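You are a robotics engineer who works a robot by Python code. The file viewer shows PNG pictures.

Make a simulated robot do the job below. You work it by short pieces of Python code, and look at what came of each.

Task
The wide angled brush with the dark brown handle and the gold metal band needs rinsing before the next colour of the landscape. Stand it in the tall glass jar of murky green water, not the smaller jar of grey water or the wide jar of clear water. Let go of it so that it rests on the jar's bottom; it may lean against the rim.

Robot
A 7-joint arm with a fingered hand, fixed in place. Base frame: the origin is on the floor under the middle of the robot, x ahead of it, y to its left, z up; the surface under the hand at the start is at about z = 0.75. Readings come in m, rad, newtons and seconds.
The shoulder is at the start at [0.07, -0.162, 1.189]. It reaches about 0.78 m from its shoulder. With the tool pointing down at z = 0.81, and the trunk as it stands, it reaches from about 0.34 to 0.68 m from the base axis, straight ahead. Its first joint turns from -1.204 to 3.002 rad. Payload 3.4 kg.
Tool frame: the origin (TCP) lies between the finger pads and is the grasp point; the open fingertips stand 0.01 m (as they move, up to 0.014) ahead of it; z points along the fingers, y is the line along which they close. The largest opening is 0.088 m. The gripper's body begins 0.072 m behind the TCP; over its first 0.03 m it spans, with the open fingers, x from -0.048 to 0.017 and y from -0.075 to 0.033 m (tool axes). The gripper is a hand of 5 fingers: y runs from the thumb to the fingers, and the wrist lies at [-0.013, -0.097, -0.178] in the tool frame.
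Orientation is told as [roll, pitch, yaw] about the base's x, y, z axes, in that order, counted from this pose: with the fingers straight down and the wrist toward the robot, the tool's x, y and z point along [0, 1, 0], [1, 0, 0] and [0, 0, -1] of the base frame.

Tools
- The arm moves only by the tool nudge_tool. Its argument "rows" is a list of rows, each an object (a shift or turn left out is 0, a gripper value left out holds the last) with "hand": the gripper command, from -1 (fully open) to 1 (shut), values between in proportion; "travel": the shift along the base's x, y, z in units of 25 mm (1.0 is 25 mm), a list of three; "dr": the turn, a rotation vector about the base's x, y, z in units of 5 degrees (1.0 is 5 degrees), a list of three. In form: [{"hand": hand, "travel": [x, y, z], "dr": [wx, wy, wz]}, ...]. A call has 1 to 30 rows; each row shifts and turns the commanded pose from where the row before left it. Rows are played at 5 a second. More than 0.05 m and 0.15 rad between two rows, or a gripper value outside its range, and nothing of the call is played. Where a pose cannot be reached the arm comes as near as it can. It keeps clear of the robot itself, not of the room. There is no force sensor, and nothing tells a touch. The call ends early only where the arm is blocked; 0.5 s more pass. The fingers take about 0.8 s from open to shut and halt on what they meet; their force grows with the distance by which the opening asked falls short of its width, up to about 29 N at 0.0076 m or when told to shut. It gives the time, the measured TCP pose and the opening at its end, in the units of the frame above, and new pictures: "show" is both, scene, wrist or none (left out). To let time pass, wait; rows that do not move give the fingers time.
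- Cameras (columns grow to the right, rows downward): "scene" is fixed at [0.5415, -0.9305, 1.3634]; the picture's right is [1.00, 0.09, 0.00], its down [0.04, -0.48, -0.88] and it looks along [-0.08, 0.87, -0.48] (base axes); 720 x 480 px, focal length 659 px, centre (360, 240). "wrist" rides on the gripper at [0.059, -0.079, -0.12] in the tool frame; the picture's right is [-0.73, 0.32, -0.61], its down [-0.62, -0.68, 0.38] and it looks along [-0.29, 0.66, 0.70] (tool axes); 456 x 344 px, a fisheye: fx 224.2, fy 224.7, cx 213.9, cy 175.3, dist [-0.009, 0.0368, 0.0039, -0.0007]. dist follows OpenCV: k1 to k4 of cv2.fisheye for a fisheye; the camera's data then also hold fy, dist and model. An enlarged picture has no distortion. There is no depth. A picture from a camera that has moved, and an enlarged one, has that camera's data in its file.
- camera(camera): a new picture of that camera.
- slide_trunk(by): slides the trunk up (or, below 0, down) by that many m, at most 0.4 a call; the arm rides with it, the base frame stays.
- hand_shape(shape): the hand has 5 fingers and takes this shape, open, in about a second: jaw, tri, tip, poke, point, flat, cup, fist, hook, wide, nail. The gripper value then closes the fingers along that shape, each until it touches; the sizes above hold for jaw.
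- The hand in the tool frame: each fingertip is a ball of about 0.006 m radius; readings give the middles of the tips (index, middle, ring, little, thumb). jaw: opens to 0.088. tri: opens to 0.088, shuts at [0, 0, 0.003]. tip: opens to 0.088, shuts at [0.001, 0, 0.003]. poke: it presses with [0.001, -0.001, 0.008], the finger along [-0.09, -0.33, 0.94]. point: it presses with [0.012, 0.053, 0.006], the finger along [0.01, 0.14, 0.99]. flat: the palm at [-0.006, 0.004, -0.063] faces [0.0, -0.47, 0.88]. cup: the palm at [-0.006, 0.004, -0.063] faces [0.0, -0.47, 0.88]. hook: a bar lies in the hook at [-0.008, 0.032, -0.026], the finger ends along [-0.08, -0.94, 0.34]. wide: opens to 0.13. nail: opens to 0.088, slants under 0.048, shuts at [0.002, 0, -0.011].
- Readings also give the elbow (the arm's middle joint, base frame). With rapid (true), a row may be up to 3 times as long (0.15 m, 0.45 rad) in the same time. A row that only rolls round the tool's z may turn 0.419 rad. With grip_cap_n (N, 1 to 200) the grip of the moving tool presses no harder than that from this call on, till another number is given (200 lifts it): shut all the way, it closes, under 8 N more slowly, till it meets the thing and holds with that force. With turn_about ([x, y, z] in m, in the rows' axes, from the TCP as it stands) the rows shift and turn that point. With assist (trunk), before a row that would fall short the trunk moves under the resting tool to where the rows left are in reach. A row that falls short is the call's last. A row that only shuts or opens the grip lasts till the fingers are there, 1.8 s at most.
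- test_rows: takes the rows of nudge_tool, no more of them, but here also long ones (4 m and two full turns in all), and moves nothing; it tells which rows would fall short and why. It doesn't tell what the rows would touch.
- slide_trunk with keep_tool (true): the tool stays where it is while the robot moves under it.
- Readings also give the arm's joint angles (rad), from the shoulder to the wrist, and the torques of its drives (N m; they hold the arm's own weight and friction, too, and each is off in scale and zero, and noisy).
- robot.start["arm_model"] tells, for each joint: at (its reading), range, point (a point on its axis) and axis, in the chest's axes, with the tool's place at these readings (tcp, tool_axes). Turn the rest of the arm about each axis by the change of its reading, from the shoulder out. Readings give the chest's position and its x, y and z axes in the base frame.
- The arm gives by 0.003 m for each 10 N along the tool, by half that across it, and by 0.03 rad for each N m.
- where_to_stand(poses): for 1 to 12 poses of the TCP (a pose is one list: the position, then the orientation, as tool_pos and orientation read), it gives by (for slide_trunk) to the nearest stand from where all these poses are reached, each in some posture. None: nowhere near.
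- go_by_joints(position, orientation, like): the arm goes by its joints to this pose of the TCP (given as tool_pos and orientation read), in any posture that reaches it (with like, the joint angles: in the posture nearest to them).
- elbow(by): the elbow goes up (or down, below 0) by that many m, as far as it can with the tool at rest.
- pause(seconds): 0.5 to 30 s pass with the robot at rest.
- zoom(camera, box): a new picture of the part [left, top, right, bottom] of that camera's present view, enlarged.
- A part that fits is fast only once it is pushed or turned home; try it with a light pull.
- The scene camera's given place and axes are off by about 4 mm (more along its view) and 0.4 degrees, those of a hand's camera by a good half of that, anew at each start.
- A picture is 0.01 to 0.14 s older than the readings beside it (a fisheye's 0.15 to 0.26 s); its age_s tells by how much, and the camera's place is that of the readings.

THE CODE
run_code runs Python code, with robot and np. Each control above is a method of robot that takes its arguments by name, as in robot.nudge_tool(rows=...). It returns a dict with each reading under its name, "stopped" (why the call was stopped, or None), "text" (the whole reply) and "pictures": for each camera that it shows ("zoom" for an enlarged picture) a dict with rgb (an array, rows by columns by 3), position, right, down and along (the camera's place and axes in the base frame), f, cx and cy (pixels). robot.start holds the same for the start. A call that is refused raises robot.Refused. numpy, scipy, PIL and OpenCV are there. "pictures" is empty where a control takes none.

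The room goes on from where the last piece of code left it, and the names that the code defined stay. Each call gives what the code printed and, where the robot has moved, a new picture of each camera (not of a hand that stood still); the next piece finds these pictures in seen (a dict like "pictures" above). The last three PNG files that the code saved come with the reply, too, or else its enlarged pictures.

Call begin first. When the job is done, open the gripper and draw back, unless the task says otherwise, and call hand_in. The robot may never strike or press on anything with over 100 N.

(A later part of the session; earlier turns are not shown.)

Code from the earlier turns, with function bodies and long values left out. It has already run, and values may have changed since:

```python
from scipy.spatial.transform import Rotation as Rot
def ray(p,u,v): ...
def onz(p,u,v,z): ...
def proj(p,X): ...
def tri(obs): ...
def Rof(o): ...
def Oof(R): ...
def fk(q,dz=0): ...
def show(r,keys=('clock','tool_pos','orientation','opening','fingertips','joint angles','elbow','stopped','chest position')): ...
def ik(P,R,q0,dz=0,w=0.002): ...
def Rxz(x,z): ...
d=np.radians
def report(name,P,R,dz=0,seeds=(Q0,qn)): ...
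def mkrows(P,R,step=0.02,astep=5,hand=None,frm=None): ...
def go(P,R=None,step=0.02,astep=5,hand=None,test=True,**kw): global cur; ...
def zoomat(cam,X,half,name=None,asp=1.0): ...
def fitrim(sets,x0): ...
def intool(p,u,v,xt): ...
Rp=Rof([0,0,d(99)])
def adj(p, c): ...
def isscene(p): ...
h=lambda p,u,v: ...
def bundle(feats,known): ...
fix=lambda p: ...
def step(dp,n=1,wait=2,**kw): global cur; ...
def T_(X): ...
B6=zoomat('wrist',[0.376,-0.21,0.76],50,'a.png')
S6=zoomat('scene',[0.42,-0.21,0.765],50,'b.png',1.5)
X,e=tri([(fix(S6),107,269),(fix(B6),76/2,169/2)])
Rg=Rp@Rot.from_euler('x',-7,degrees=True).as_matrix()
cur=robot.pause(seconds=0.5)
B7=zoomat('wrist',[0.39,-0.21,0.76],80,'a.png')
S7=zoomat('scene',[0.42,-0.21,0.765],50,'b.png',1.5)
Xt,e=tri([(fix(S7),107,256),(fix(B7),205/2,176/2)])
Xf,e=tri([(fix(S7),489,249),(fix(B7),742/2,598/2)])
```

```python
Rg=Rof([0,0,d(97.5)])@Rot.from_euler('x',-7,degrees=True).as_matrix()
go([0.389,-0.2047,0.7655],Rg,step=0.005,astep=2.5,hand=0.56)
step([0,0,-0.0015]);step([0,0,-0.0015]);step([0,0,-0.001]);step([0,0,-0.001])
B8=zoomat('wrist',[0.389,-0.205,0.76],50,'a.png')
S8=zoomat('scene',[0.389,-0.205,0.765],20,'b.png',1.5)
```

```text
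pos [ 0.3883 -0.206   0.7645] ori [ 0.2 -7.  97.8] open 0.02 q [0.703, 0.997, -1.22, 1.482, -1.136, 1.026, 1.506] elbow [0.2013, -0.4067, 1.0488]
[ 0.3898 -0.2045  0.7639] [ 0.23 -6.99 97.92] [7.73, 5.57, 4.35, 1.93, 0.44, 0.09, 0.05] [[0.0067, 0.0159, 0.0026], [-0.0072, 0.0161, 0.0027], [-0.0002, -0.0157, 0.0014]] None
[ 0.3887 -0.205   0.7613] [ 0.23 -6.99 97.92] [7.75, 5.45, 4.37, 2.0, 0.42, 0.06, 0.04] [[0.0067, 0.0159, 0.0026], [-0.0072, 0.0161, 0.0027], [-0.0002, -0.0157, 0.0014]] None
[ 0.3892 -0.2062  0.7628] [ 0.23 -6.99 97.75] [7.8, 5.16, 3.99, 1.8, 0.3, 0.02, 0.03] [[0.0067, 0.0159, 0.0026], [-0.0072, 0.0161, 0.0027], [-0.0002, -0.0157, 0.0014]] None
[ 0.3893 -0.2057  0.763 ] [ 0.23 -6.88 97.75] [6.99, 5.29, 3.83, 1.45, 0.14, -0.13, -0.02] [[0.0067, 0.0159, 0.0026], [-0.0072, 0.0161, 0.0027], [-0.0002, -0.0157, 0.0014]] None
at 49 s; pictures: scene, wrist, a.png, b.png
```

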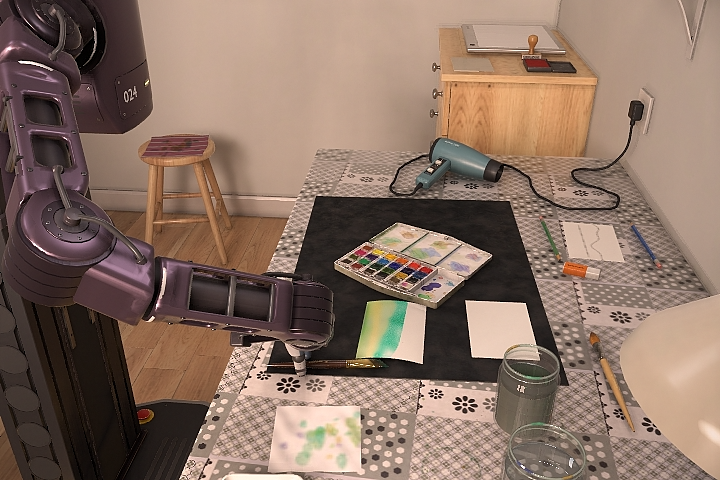

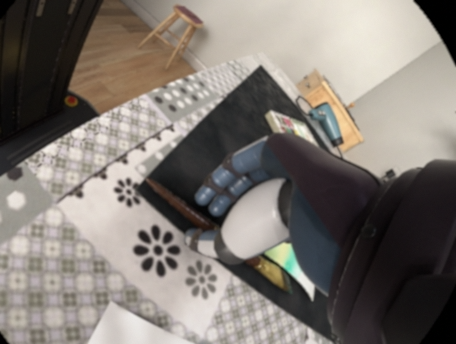

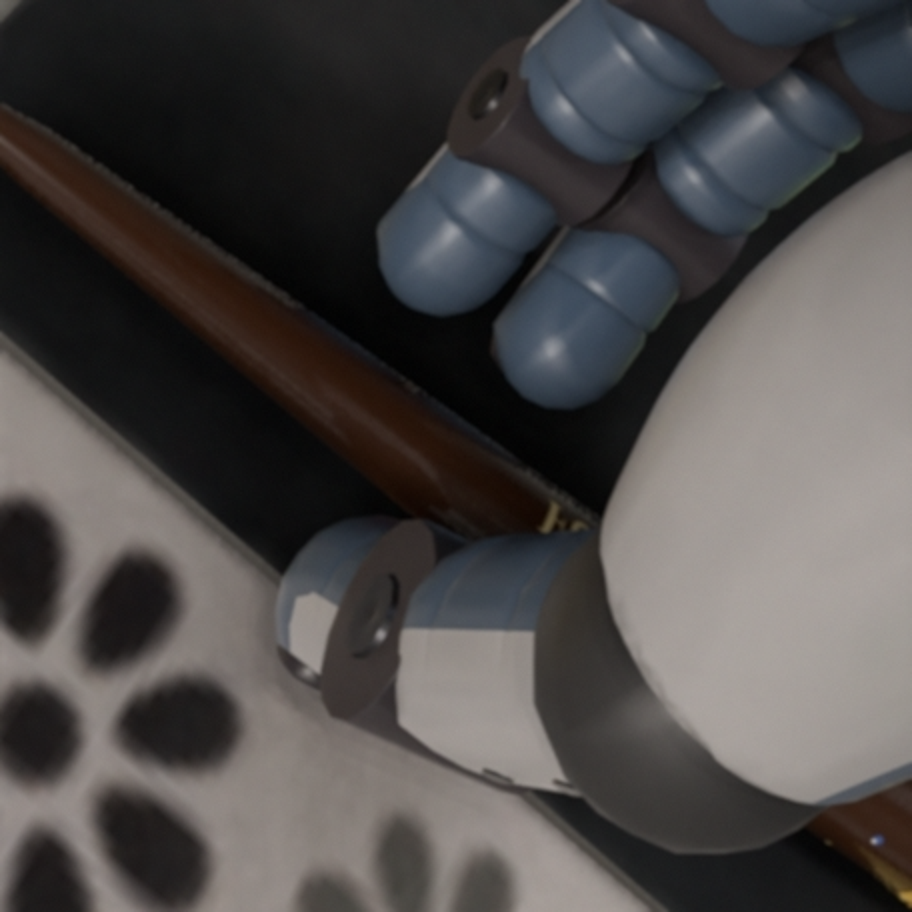

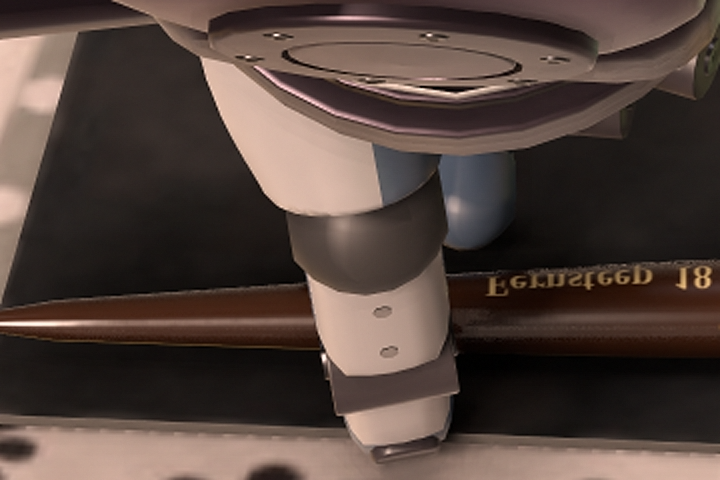

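```python
rv=Rof(cur['orientation'])[:,0]*3.3/5
cur=robot.nudge_tool(rows=[{'dr':(rv/2).tolist(),'travel':[0,0.0004/0.025,-0.0003/0.025]}]*2+[{'travel':[0,0,0]}]*2)
show(cur,('tool_pos','orientation','joint torques','fingertips'))
step([0,0,-0.0007])
cur=robot.nudge_tool(rows=[{'hand':0.65},{'hand':0.72},{'hand':0.8},{'hand':1.0},{'hand':1.0}],grip_cap_n=7)
show(cur,('tool_pos','orientation','joint torques','fingertips','opening'))
B9=zoomat('wrist',[0.389,-0.205,0.76],50,'a.png')
S9=zoomat('scene',[0.42,-0.21,0.765],50,'b.png',1.5)
S9b=zoomat('scene',[0.389,-0.205,0.765],20,'c.png',1.5)
```

```text
tool_pos [0.3894, -0.2037, 0.7618]
orientation [0.007, -0.064, 1.706]
joint torques [7.78, 5.43, 4.04, 1.72, 0.2, -0.2, -0.06]
fingertips [[0.0067, 0.0159, 0.0026], [-0.0072, 0.0161, 0.0027], [-0.0212, -0.0055, -0.046], [-0.031, -0.0066, -0.0522], [-0.0004, -0.0172, 0.0008]]
[ 0.3884 -0.205   0.7612] [ 0.4  -3.61 97.69] [6.87, 4.95, 2.99, 1.63, -0.06, -0.06, -0.02] [[0.0067, 0.0159, 0.0026], [-0.0072, 0.0161, 0.0027], [-0.0004, -0.0172, 0.0008]] None
tool_pos [0.3877, -0.206, 0.761]
orientation [0.008, -0.064, 1.705]
joint torques [7.22, 4.18, 3.77, 2.0, 0.55, -0.11, 0.01]
fingertips [[0.0077, 0.0081, 0.0036], [-0.0071, 0.008, 0.002], [-0.0211, -0.0055, -0.0533], [-0.0298, -0.0072, -0.0587], [0.0014, -0.0094, 0.0012]]
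opening 0.0089
at 53 s; pictures: scene, wrist, a.png, b.png, c.png
```

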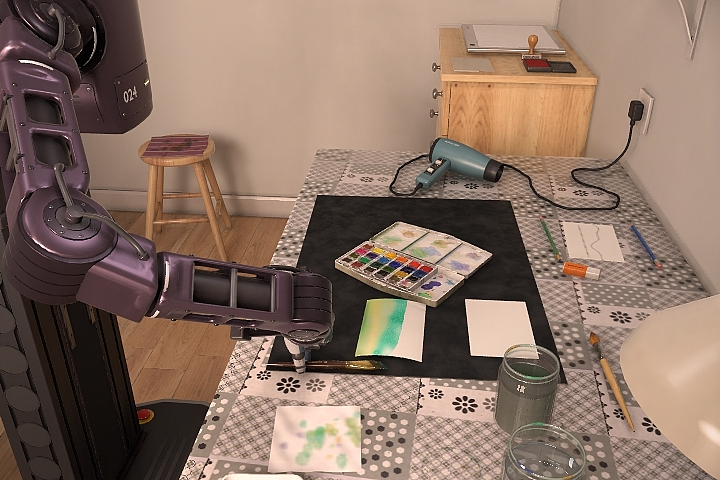

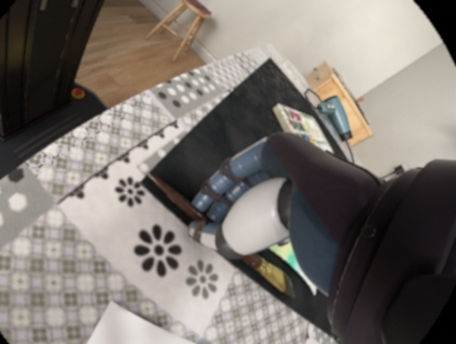

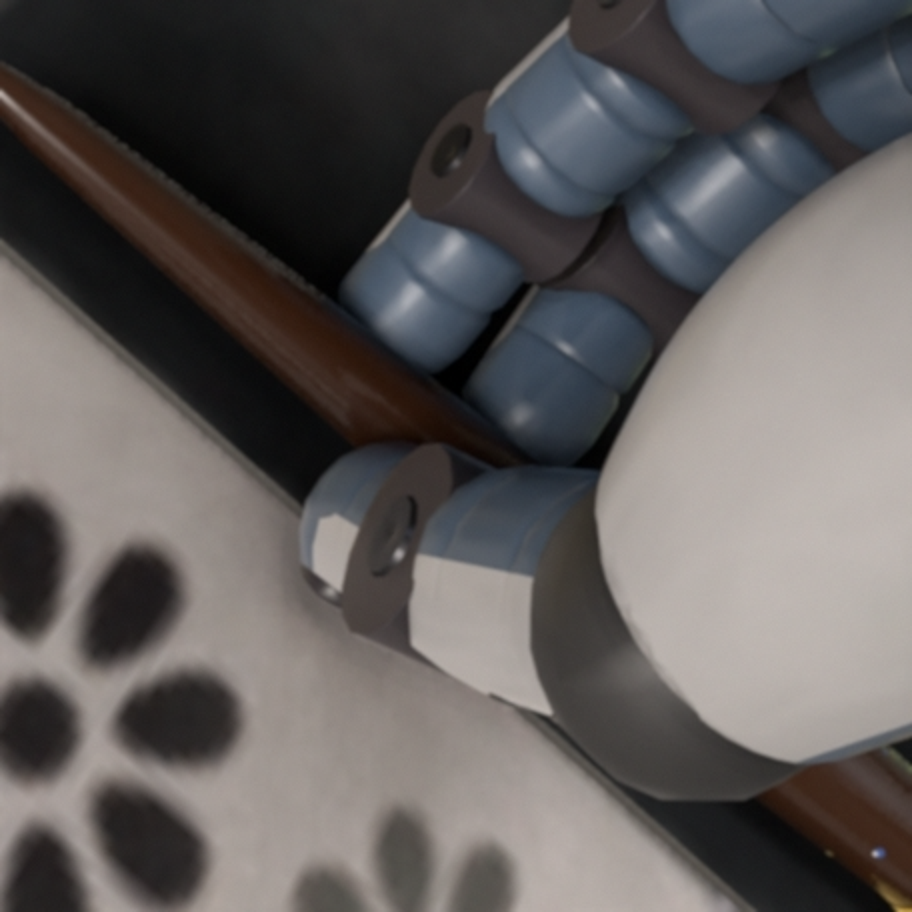

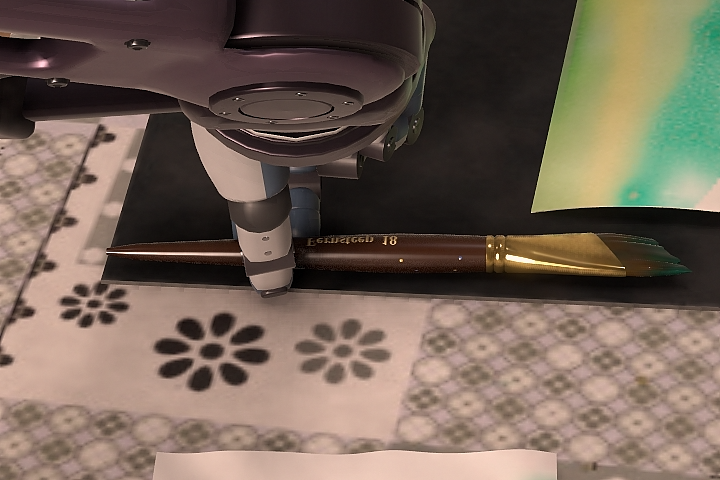

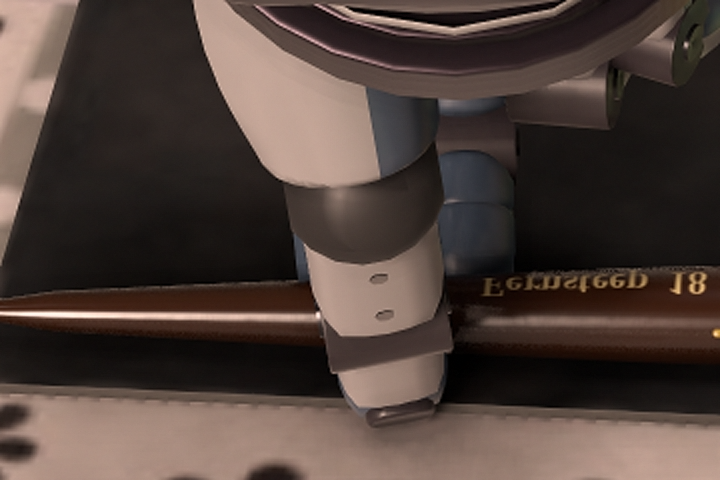

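```python
step([0,0,0.007],3,wait=4)
show(cur,('opening',))
Ba=zoomat('wrist',[0.41,-0.205,0.76],80,'a.png')
Sa=zoomat('scene',[0.42,-0.21,0.765],50,'b.png',1.5)
cur=robot.pause(seconds=3);show(cur,('opening','fingertips'))
Sb=zoomat('scene',[0.42,-0.21,0.765],50,'c.png',1.5)
```

```text
[ 0.3886 -0.2047  0.7659] [ 0.46 -3.67 97.69] [8.2, 4.79, 3.89, 1.19, 0.33, 0.13, 0.03] [[0.0057, 0.0049, 0.002], [-0.0068, 0.0049, 0.002], [0.0005, -0.0028, 0.0014]] None
opening 0.0036
opening 0.0
fingertips [[0.0068, 0.0015, 0.0041], [-0.008, 0.0029, 0.0041], [-0.0211, -0.0051, -0.052], [-0.03, -0.006, -0.0574], [-0.0002, -0.0041, 0.0026]]
at 58 s; pictures: scene, wrist, a.png, b.png, c.png
```

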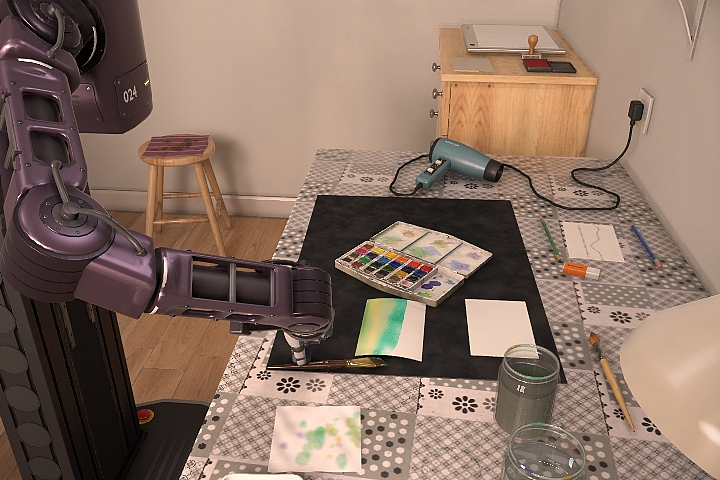

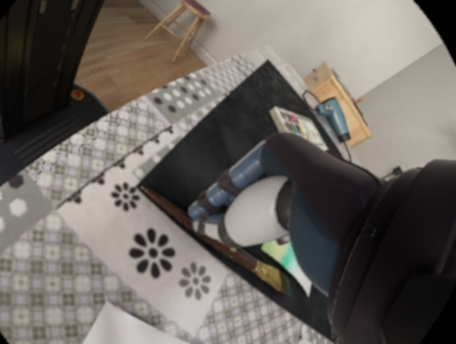

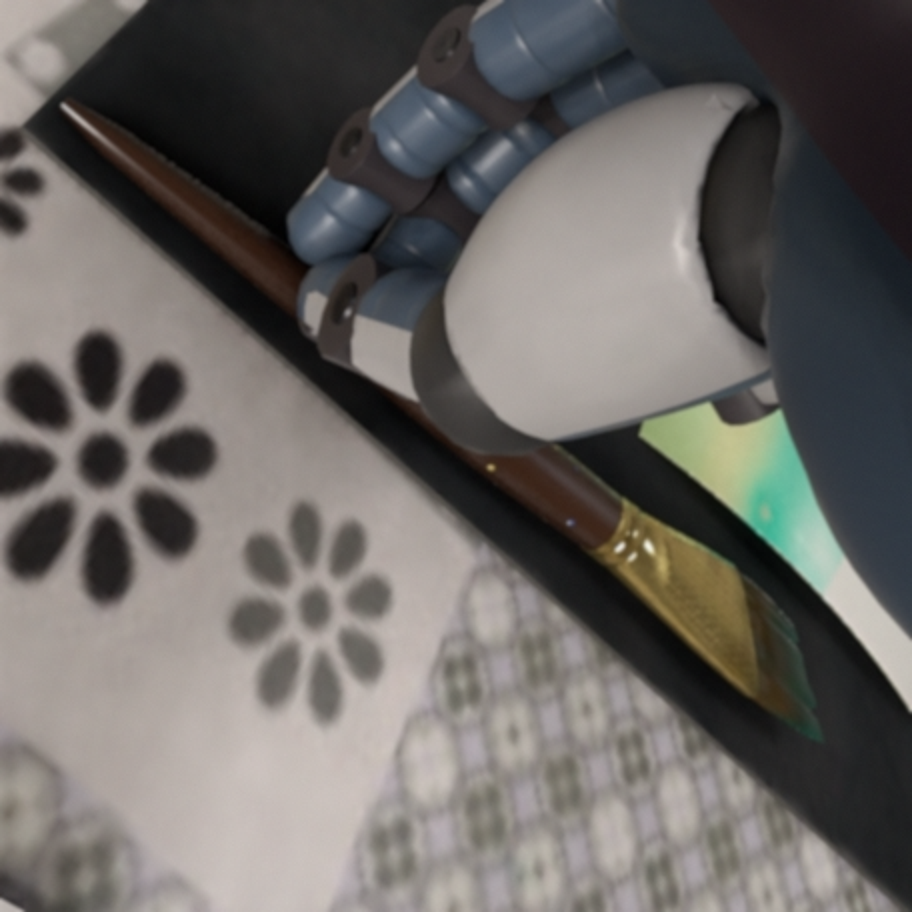

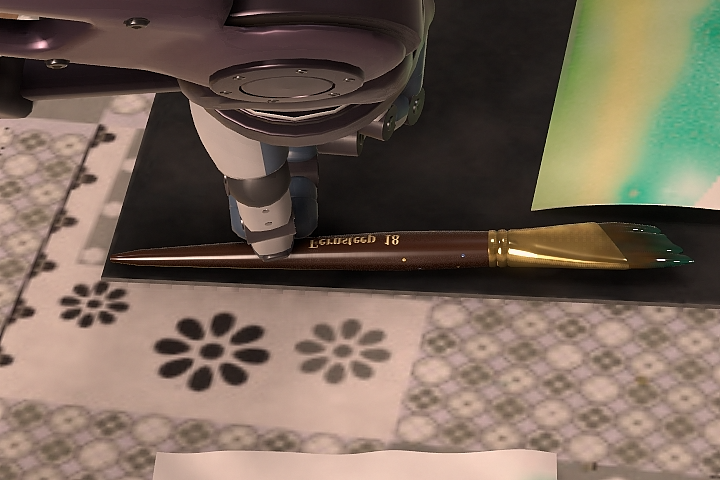

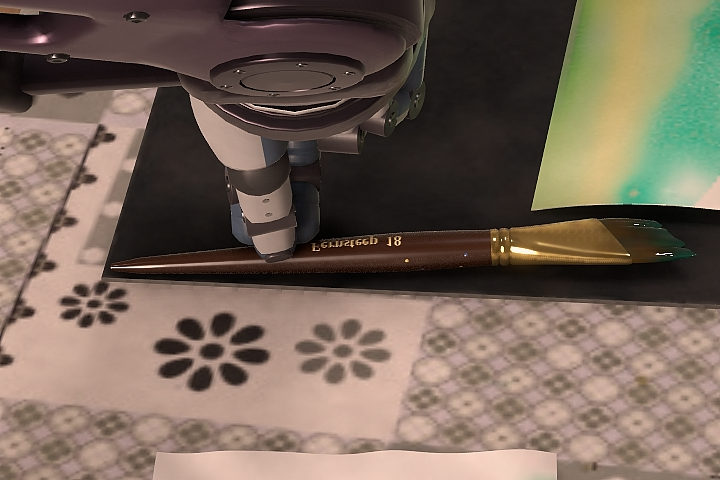

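```python
step([0,0,0.012],3,wait=0)
go([0.389,-0.205,0.80],Rp,step=0.01)
cur=robot.hand_shape(shape='nail')
cur=robot.nudge_tool(rows=[{'hand':0.45}]*3,grip_cap_n=5)
show(cur,('opening','fingertips'))
cur=robot.pause(seconds=0.5)
Bc=zoomat('wrist',[0.39,-0.205,0.76],80,'a.png')
Sc=zoomat('scene',[0.42,-0.21,0.775],50,'b.png',1.5)
```

```text
[ 0.3894 -0.2035  0.7783] [ 0.29 -3.72 97.8 ] [7.98, 5.18, 4.58, 1.53, 0.45, -0.02, -0.03] [[0.0062, 0.0024, 0.003], [-0.0083, 0.0017, 0.0027], [0.0003, -0.0034, 0.0016]] None
pos [ 0.3898 -0.2075  0.7999] ori [ 0.  -0.2 98.8] open 0.0 q [0.803, 1.059, -1.26, 1.665, -1.297, 1.035, 1.738] elbow [0.202, -0.4159, 1.0735]
opening 0.0243
fingertips [[0.0018, 0.0176, -0.0106], [-0.007, -0.0024, -0.0399], [-0.0208, -0.006, -0.046], [-0.0307, -0.0065, -0.0522], [0.002, -0.0177, -0.0128]]
at 63 s; pictures: scene, wrist, a.png, b.png
```

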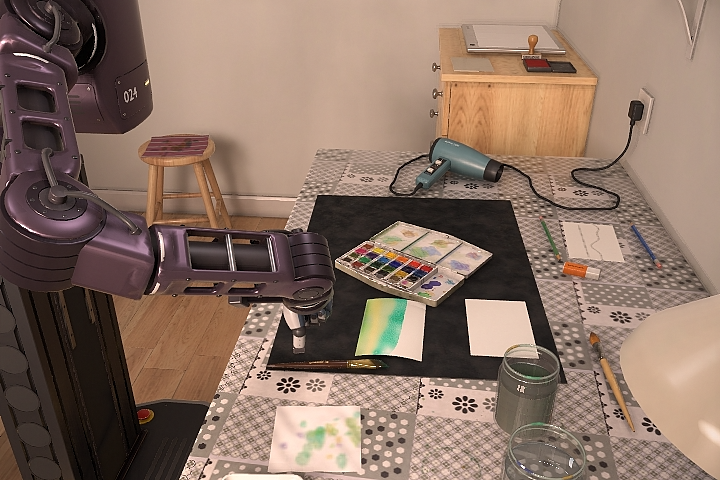

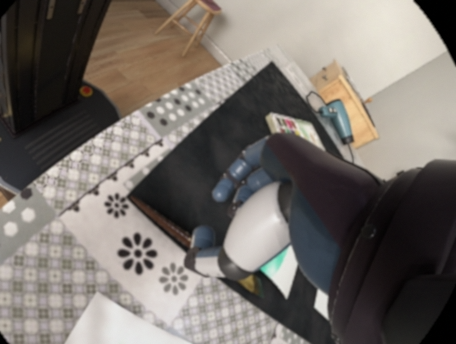

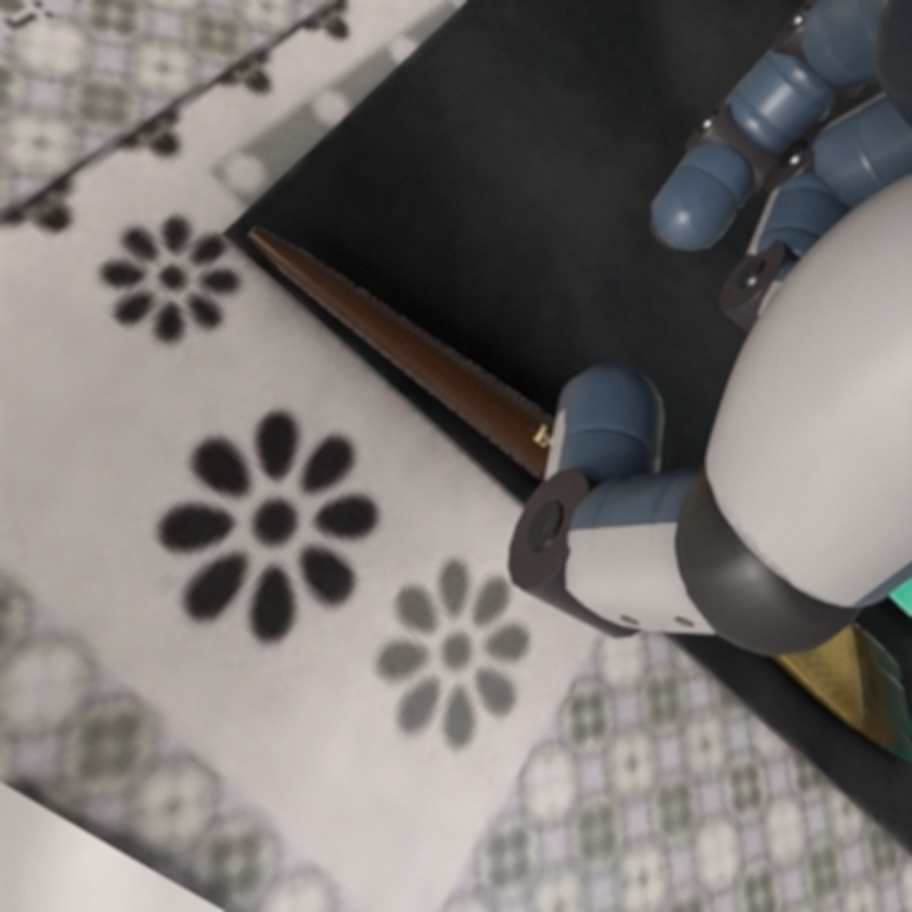

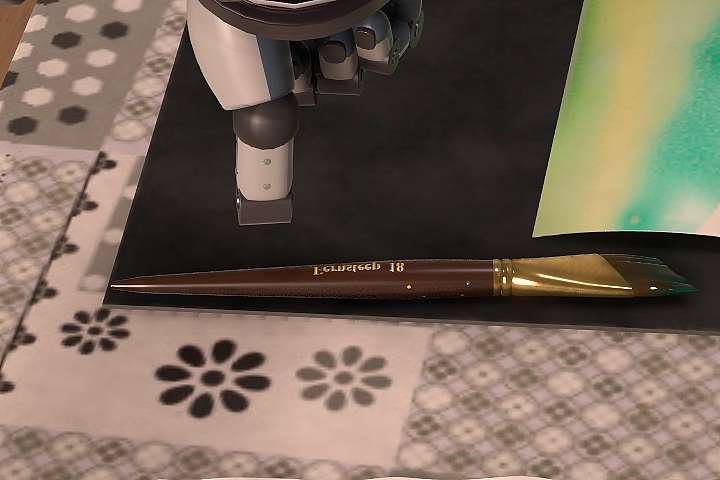

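```python
Xt,e=tri([(fix(Sc),111,286),(fix(Bc),252/2,231/2)]);print('tail',Xt,e)
print([onz(fix(Bc),u/2,v/2,0.7562) for u,v in [(252,231),(400,340),(520,425)]], onz(fix(Sc),494,277,0.7562))
print('mat edge',[onz(fix(Bc),u/2,v/2,0.751) for u,v in [(225,233),(400,392),(900,845)]])
Rg=Rof([0,0,d(96)])@Rot.from_euler('x',-3,degrees=True).as_matrix()
go([0.390,-0.2045,0.76],Rg,step=0.008)
step([0,0,-0.005],2);step([0,0,-0.003]);step([0,0,-0.002]);step([0,0,-0.0015])
Bd=zoomat('wrist',[0.389,-0.205,0.76],50,'a.png')
Sd=zoomat('scene',[0.389,-0.205,0.765],20,'b.png',1.5)
```

```text
tail [ 0.3403 -0.2112  0.7562] [0.00015340670474389448, 0.0001534067047439331]
[array([ 0.3404, -0.2111,  0.7562]), array([ 0.3709, -0.2072,  0.7562]), array([ 0.3975, -0.2033,  0.7562])] [ 0.4523 -0.1974  0.7562]
mat edge [array([ 0.3377, -0.212 ,  0.751 ]), array([ 0.3776, -0.2116,  0.751 ]), array([ 0.515 , -0.2098,  0.751 ])]
pos [ 0.3875 -0.2035  0.759 ] ori [ 0.3 -2.8 95.9] open 0.0242 q [0.716, 1.002, -1.251, 1.538, -1.243, 0.965, 1.63] elbow [0.2008, -0.4071, 1.0496]
[ 0.3893 -0.2022  0.7534] [ 0.29 -2.75 95.97] [7.6, 5.76, 4.61, 2.0, 0.48, -0.05, -0.03] [[0.0018, 0.0176, -0.0106], [-0.007, -0.0024, -0.0399], [0.0018, -0.019, -0.0127]] None
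[ 0.389  -0.203   0.7517] [ 0.29 -2.75 95.86] [7.76, 5.52, 4.42, 2.06, 0.39, 0.01, 0.04] [[0.0018, 0.0176, -0.0106], [-0.007, -0.0024, -0.0399], [0.0018, -0.019, -0.0127]] None
[ 0.3895 -0.2037  0.7487] [ 0.17 -2.75 95.97] [7.63, 5.29, 4.33, 2.14, 0.34, 0.03, 0.06] [[0.0018, 0.0176, -0.0106], [-0.007, -0.0024, -0.0399], [0.0018, -0.019, -0.0127]] None
[ 0.3896 -0.203   0.7485] [ 0.17 -2.75 95.97] [7.76, 5.03, 4.41, 1.94, 0.33, 0.01, 0.02] [[0.0018, 0.0176, -0.0106], [-0.007, -0.0024, -0.0399], [0.0018, -0.019, -0.0127]] None
at 68 s; pictures: scene, wrist, a.png, b.png
```

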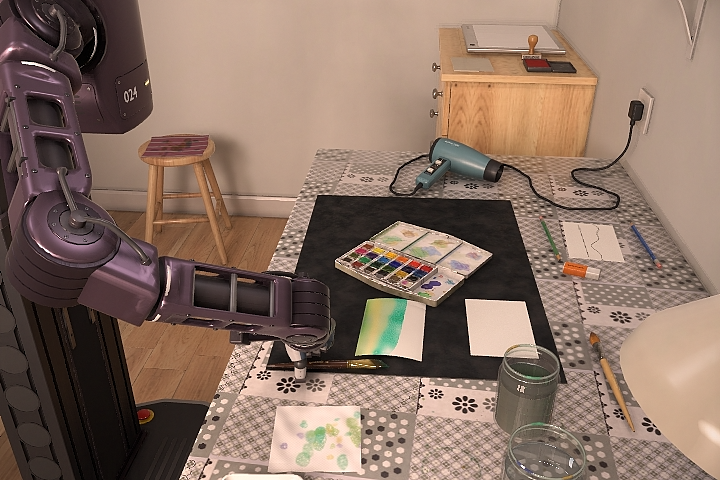

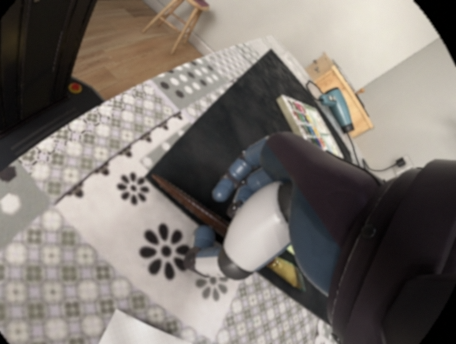

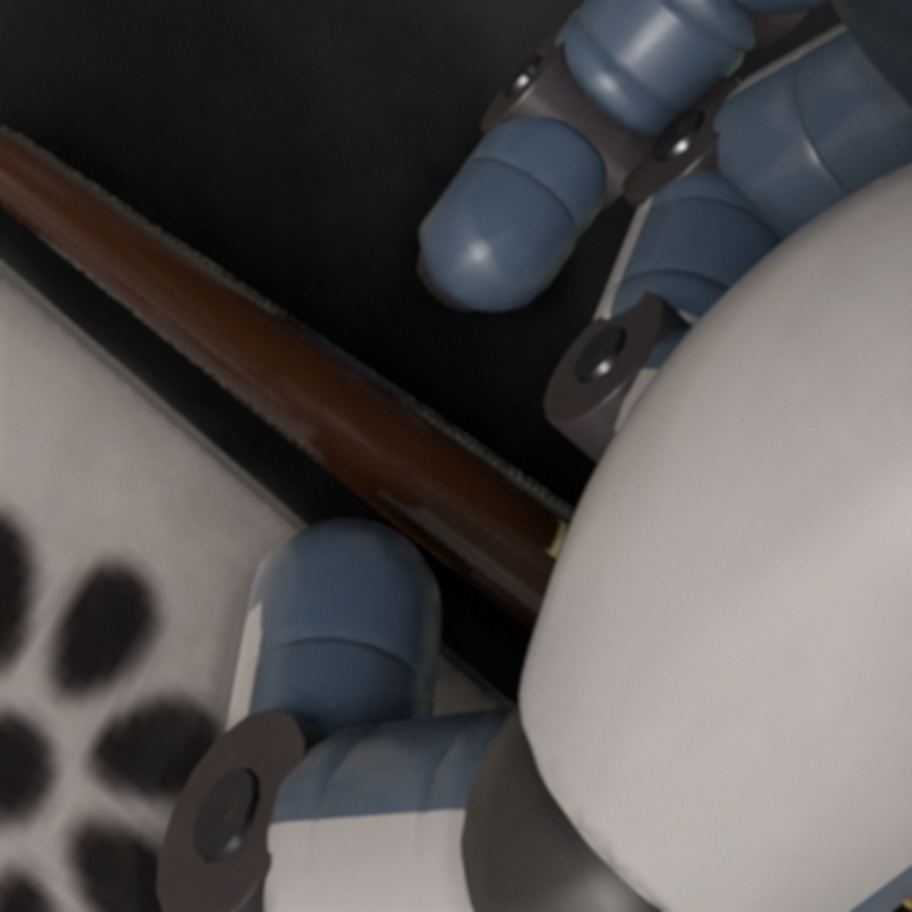

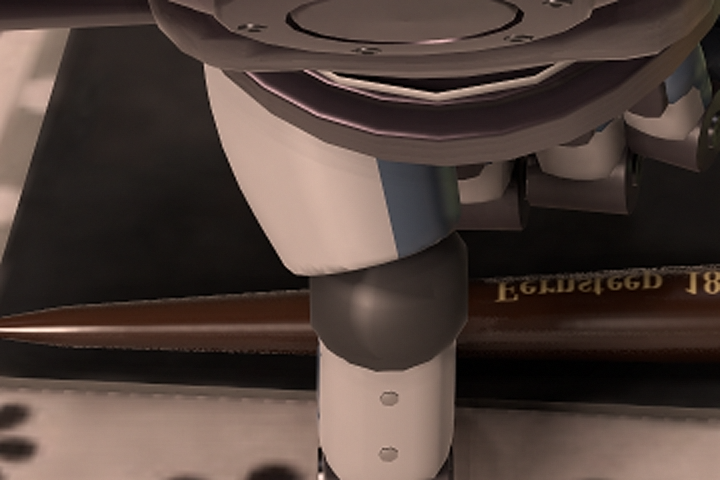

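```python
step([-0.001,0.010,0],5)
Be=zoomat('wrist',[0.389,-0.2,0.76],70,'a.png')
step([-0.001,0.010,0],5)
Bf=zoomat('wrist',[0.389,-0.19,0.76],70,'b.png')
Sf=zoomat('scene',[0.42,-0.20,0.765],50,'c.png',1.5)
```

```text
[ 0.3875 -0.1937  0.7485] [ 0.29 -2.75 95.97] [8.1, 5.53, 4.21, 2.32, 0.37, 0.01, 0.08] [[0.0018, 0.0176, -0.0106], [-0.007, -0.0024, -0.0399], [0.0018, -0.019, -0.0127]] None
[ 0.3869 -0.1828  0.7466] [ 0.17 -2.75 95.97] [7.74, 4.85, 4.34, 1.95, 0.36, -0.06, 0.03] [[0.0018, 0.0176, -0.0106], [-0.007, -0.0024, -0.0399], [0.0018, -0.019, -0.0127]] None
at 71 s; pictures: scene, wrist, a.png, b.png, c.png
```

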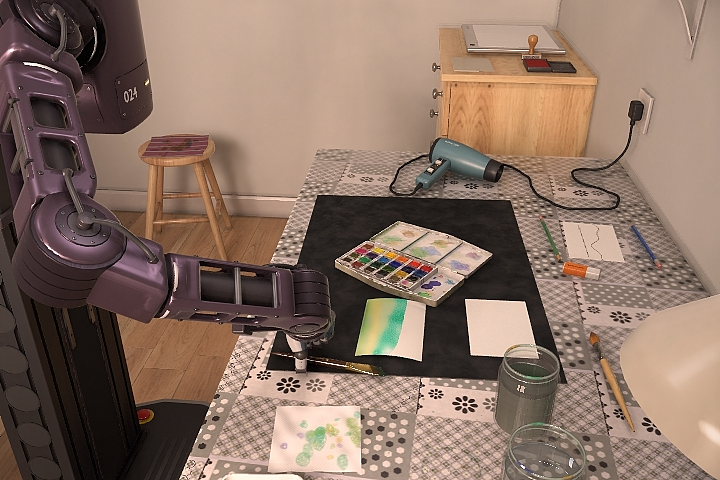

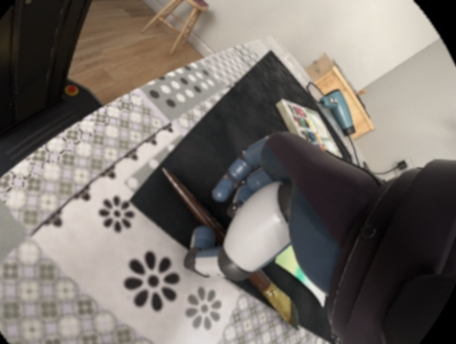

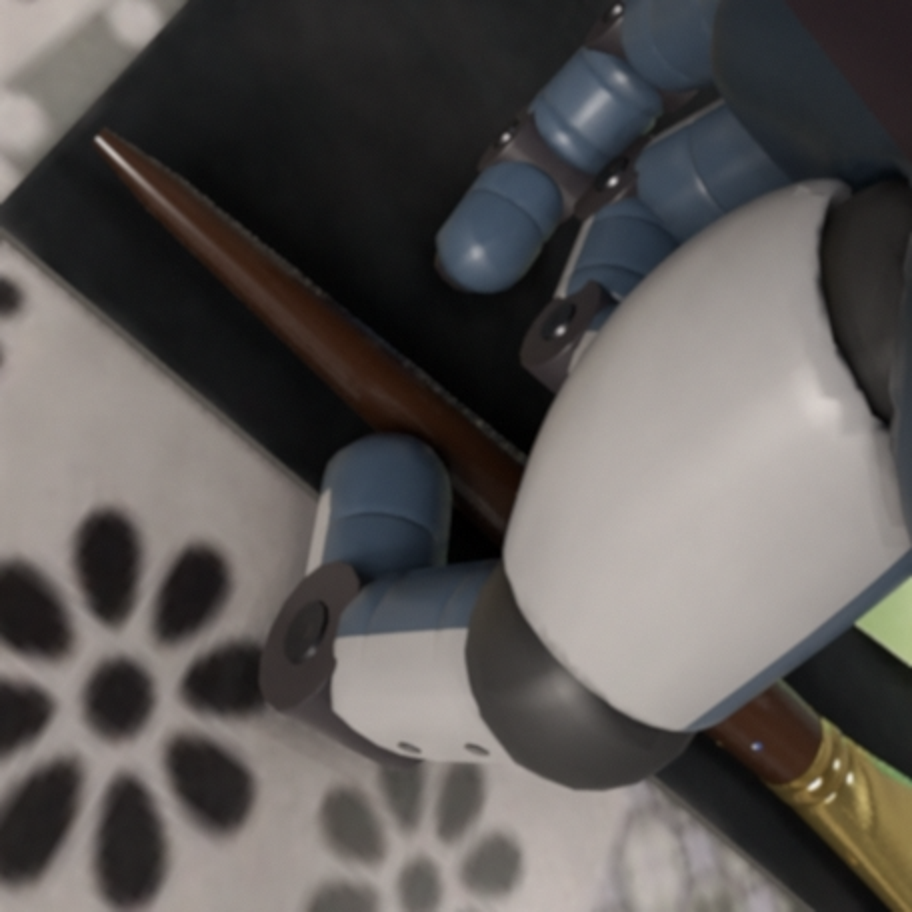

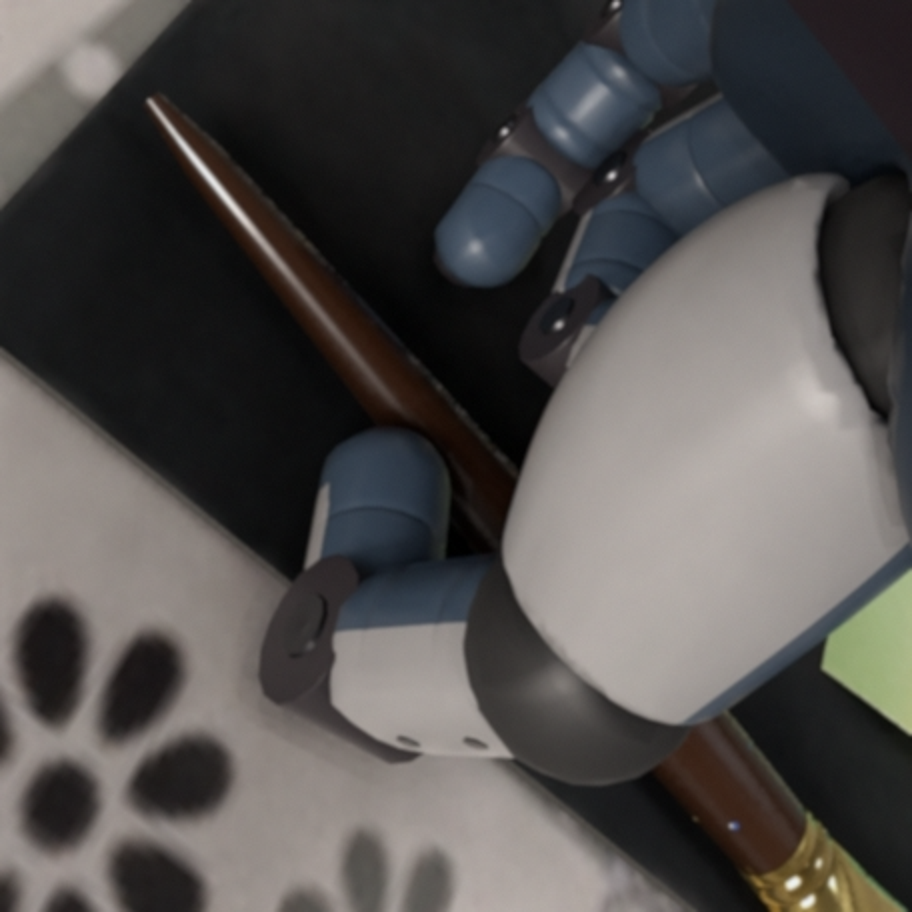

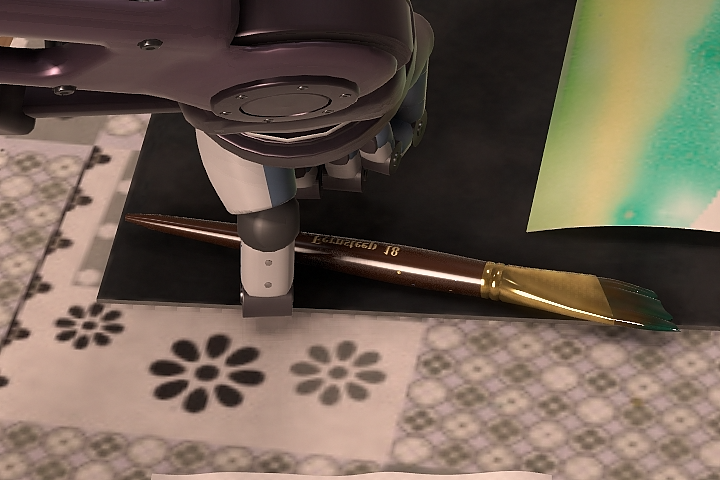

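```python
Xt,e=tri([(fix(Sf),126,217),(fix(Bf),154/2,99/2)]);print('tail',Xt,e)
Xf,e=tri([(fix(Sf),484,280),(fix(Bf),778/2,843/2)]);print('ferr',Xf,e)
pp=np.array([onz(fix(Bf),u/2,v/2,0.7562) for u,v in [(154,99),(290,268),(385,378),(778,843)]]);print(pp)
hd=np.arctan2(*(Xf-Xt)[[1,0]]);print(np.degrees(hd))
bdir=np.array([np.cos(hd),np.sin(hd),0])
G=Xt+0.049*bdir;print(G)
Rg=Rof([0,0,hd+d(90)])@Rot.from_euler('x',-3,degrees=True).as_matrix()
Pg=G-Rg@np.array([0.002,-0.0005,-0.0115]);Pg[2]=0.749;print(Pg)
go(Pg,Rg,step=0.003,astep=2.5)
step([0,0,-0.001]);step([0,0,-0.001]);step([0,0,-0.001])
Bg=zoomat('wrist',G,60,'a.png')
```

```text
tail [ 0.3411 -0.1829  0.7581] [0.0008547591328806811, 0.0008547591328807414]
ferr [ 0.4517 -0.2002  0.7565] [0.00100901933134622, 0.0010090193313461763]
[[ 0.3418 -0.1804  0.7562]
 [ 0.3651 -0.1849  0.7562]
 [ 0.3812 -0.1873  0.7562]
 [ 0.4531 -0.1989  0.7562]]
-8.923603868126438
[ 0.3895 -0.1905  0.7581]
[ 0.3917 -0.1897  0.749 ]
pos [ 0.3919 -0.1905  0.7525] ori [ 0.1 -2.9 81.2] open 0.0242 q [0.663, 1.028, -1.264, 1.627, -1.33, 0.731, 1.899] elbow [0.1888, -0.4092, 1.046]
[ 0.3915 -0.1903  0.7487] [ 0.   -2.92 81.25] [7.3, 5.06, 4.21, 2.11, 0.26, -0.11, 0.0] [[0.0018, 0.0176, -0.0106], [-0.007, -0.0024, -0.0399], [0.0018, -0.019, -0.0127]] None
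[ 0.3919 -0.1894  0.7485] [ 0.   -3.15 81.25] [7.47, 5.07, 4.54, 1.91, 0.29, -0.08, 0.03] [[0.0018, 0.0176, -0.0106], [-0.007, -0.0024, -0.0399], [0.0018, -0.019, -0.0127]] None
[ 0.3919 -0.1898  0.7476] [-0.06 -3.04 81.25] [7.6, 5.61, 4.08, 2.3, 0.26, -0.12, 0.07] [[0.0018, 0.0176, -0.0106], [-0.007, -0.0024, -0.0399], [0.0018, -0.019, -0.0127]] None
at 75 s; pictures: scene, wrist, a.png
```

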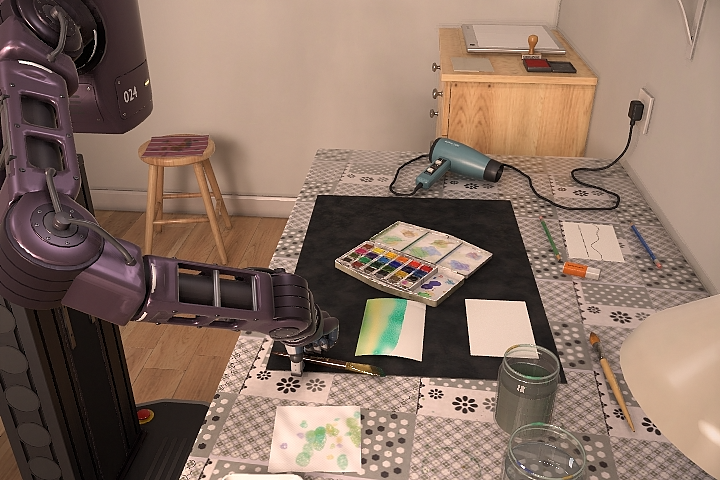

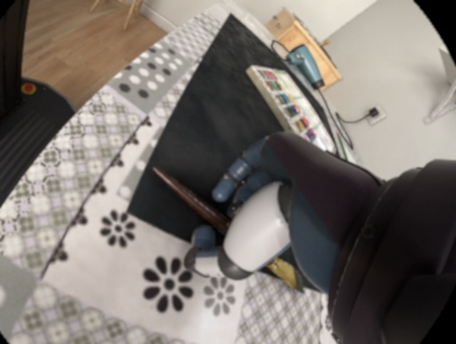

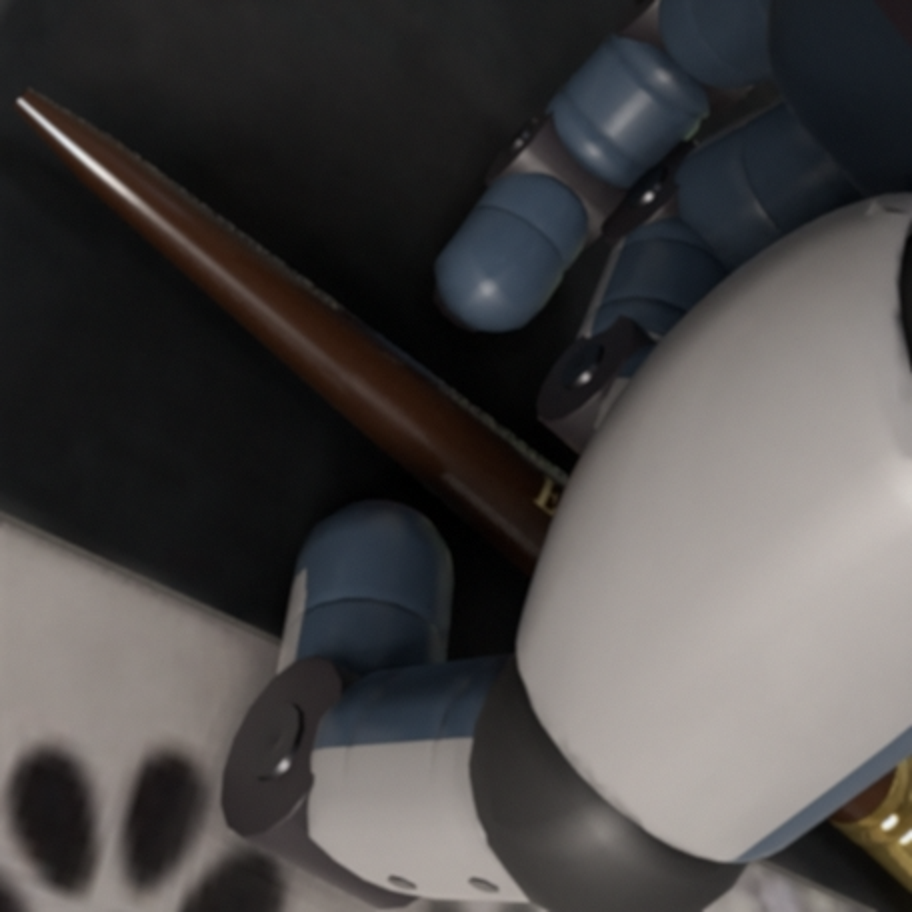

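```python
for i in range(6):
    step([0,0,-0.001])
    tq=cur['joint torques']
    if tq[4]<0.12 or (tq[0]+tq[3])<8.4: print('contact',i);break
Bh=zoomat('wrist',G,60,'a.png')
Sh=zoomat('scene',G,20,'b.png',1.5)
```

```text
[ 0.3917 -0.1895  0.748 ] [-0.06 -3.04 81.25] [7.46, 6.18, 4.15, 1.82, 0.16, -0.11, 0.01] [[0.0018, 0.0176, -0.0106], [-0.007, -0.0024, -0.0399], [0.0, -0.0185, -0.0107]] None
[ 0.3912 -0.1899  0.7471] [ 0.   -2.86 81.07] [6.6, 5.69, 3.22, 1.45, -0.11, -0.17, -0.02] [[0.0018, 0.0176, -0.0106], [-0.007, -0.0024, -0.0399], [0.0008, -0.0182, -0.012]] None
contact 1
at 76 s; pictures: scene, wrist, a.png, b.png
```

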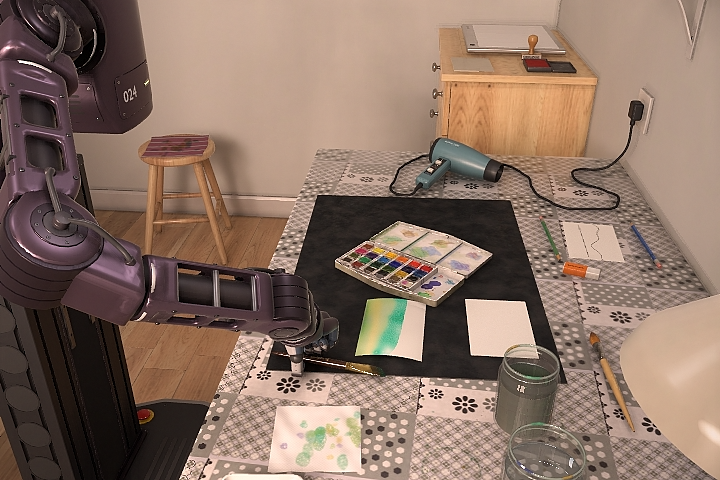

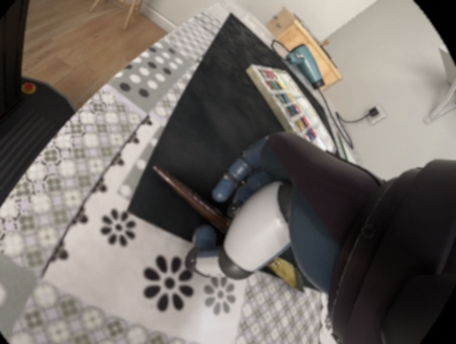

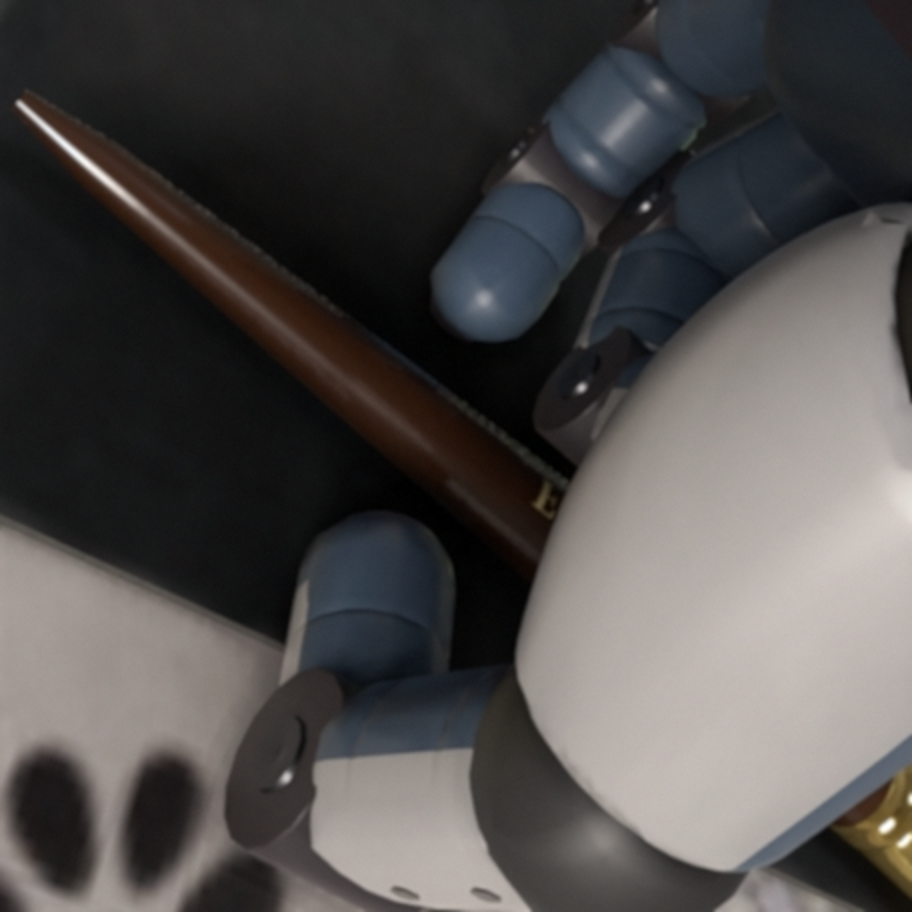

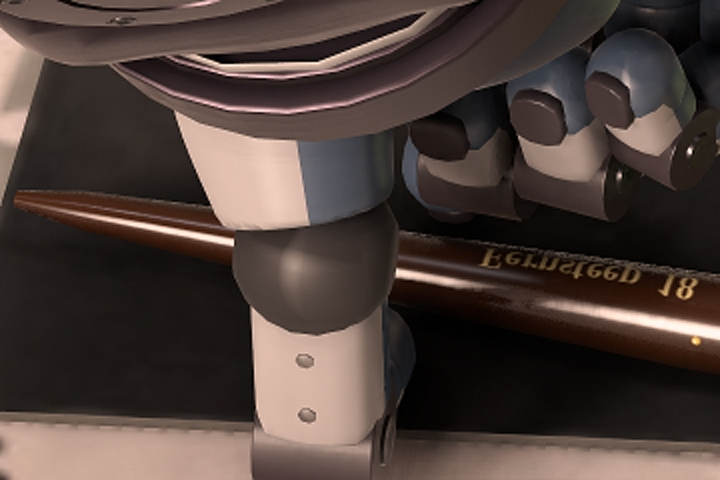

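```python
rv=Rof(cur['orientation'])[:,0]*2.2/5
cur=robot.nudge_tool(rows=[{'dr':(rv/2).tolist(),'travel':[0,0.0003/0.025,-0.0001/0.025]}]*2+[{'travel':[0,0,0]}]*2)
show(cur,('tool_pos','orientation','joint torques','fingertips'))
cur=robot.nudge_tool(rows=[{'hand':1.0}],grip_cap_n=5)
cur=robot.pause(seconds=0.7)
show(cur,('tool_pos','orientation','joint torques','fingertips','opening'))
Bi=zoomat('wrist',G,60,'a.png')
Si=zoomat('scene',[0.42,-0.20,0.765],50,'b.png',1.5)
```

```text
tool_pos [0.3916, -0.1899, 0.7461]
orientation [-0.001, -0.012, 1.417]
joint torques [6.1, 5.74, 3.63, 1.13, 0.01, -0.16, -0.07]
fingertips [[0.0018, 0.0176, -0.0106], [-0.007, -0.0024, -0.0399], [-0.0208, -0.006, -0.046], [-0.0307, -0.0065, -0.0522], [0.0008, -0.0195, -0.011]]
tool_pos [0.3914, -0.1894, 0.7457]
orientation [-0.002, -0.013, 1.415]
joint torques [6.14, 5.86, 3.41, 1.47, 0.08, -0.11, -0.02]
fingertips [[0.003, 0.0043, -0.0108], [-0.007, -0.0024, -0.0399], [-0.0211, -0.0057, -0.0472], [-0.0307, -0.0065, -0.0522], [0.0022, -0.0155, -0.0119]]
opening 0.0088
at 79 s; pictures: scene, wrist, a.png, b.png
```

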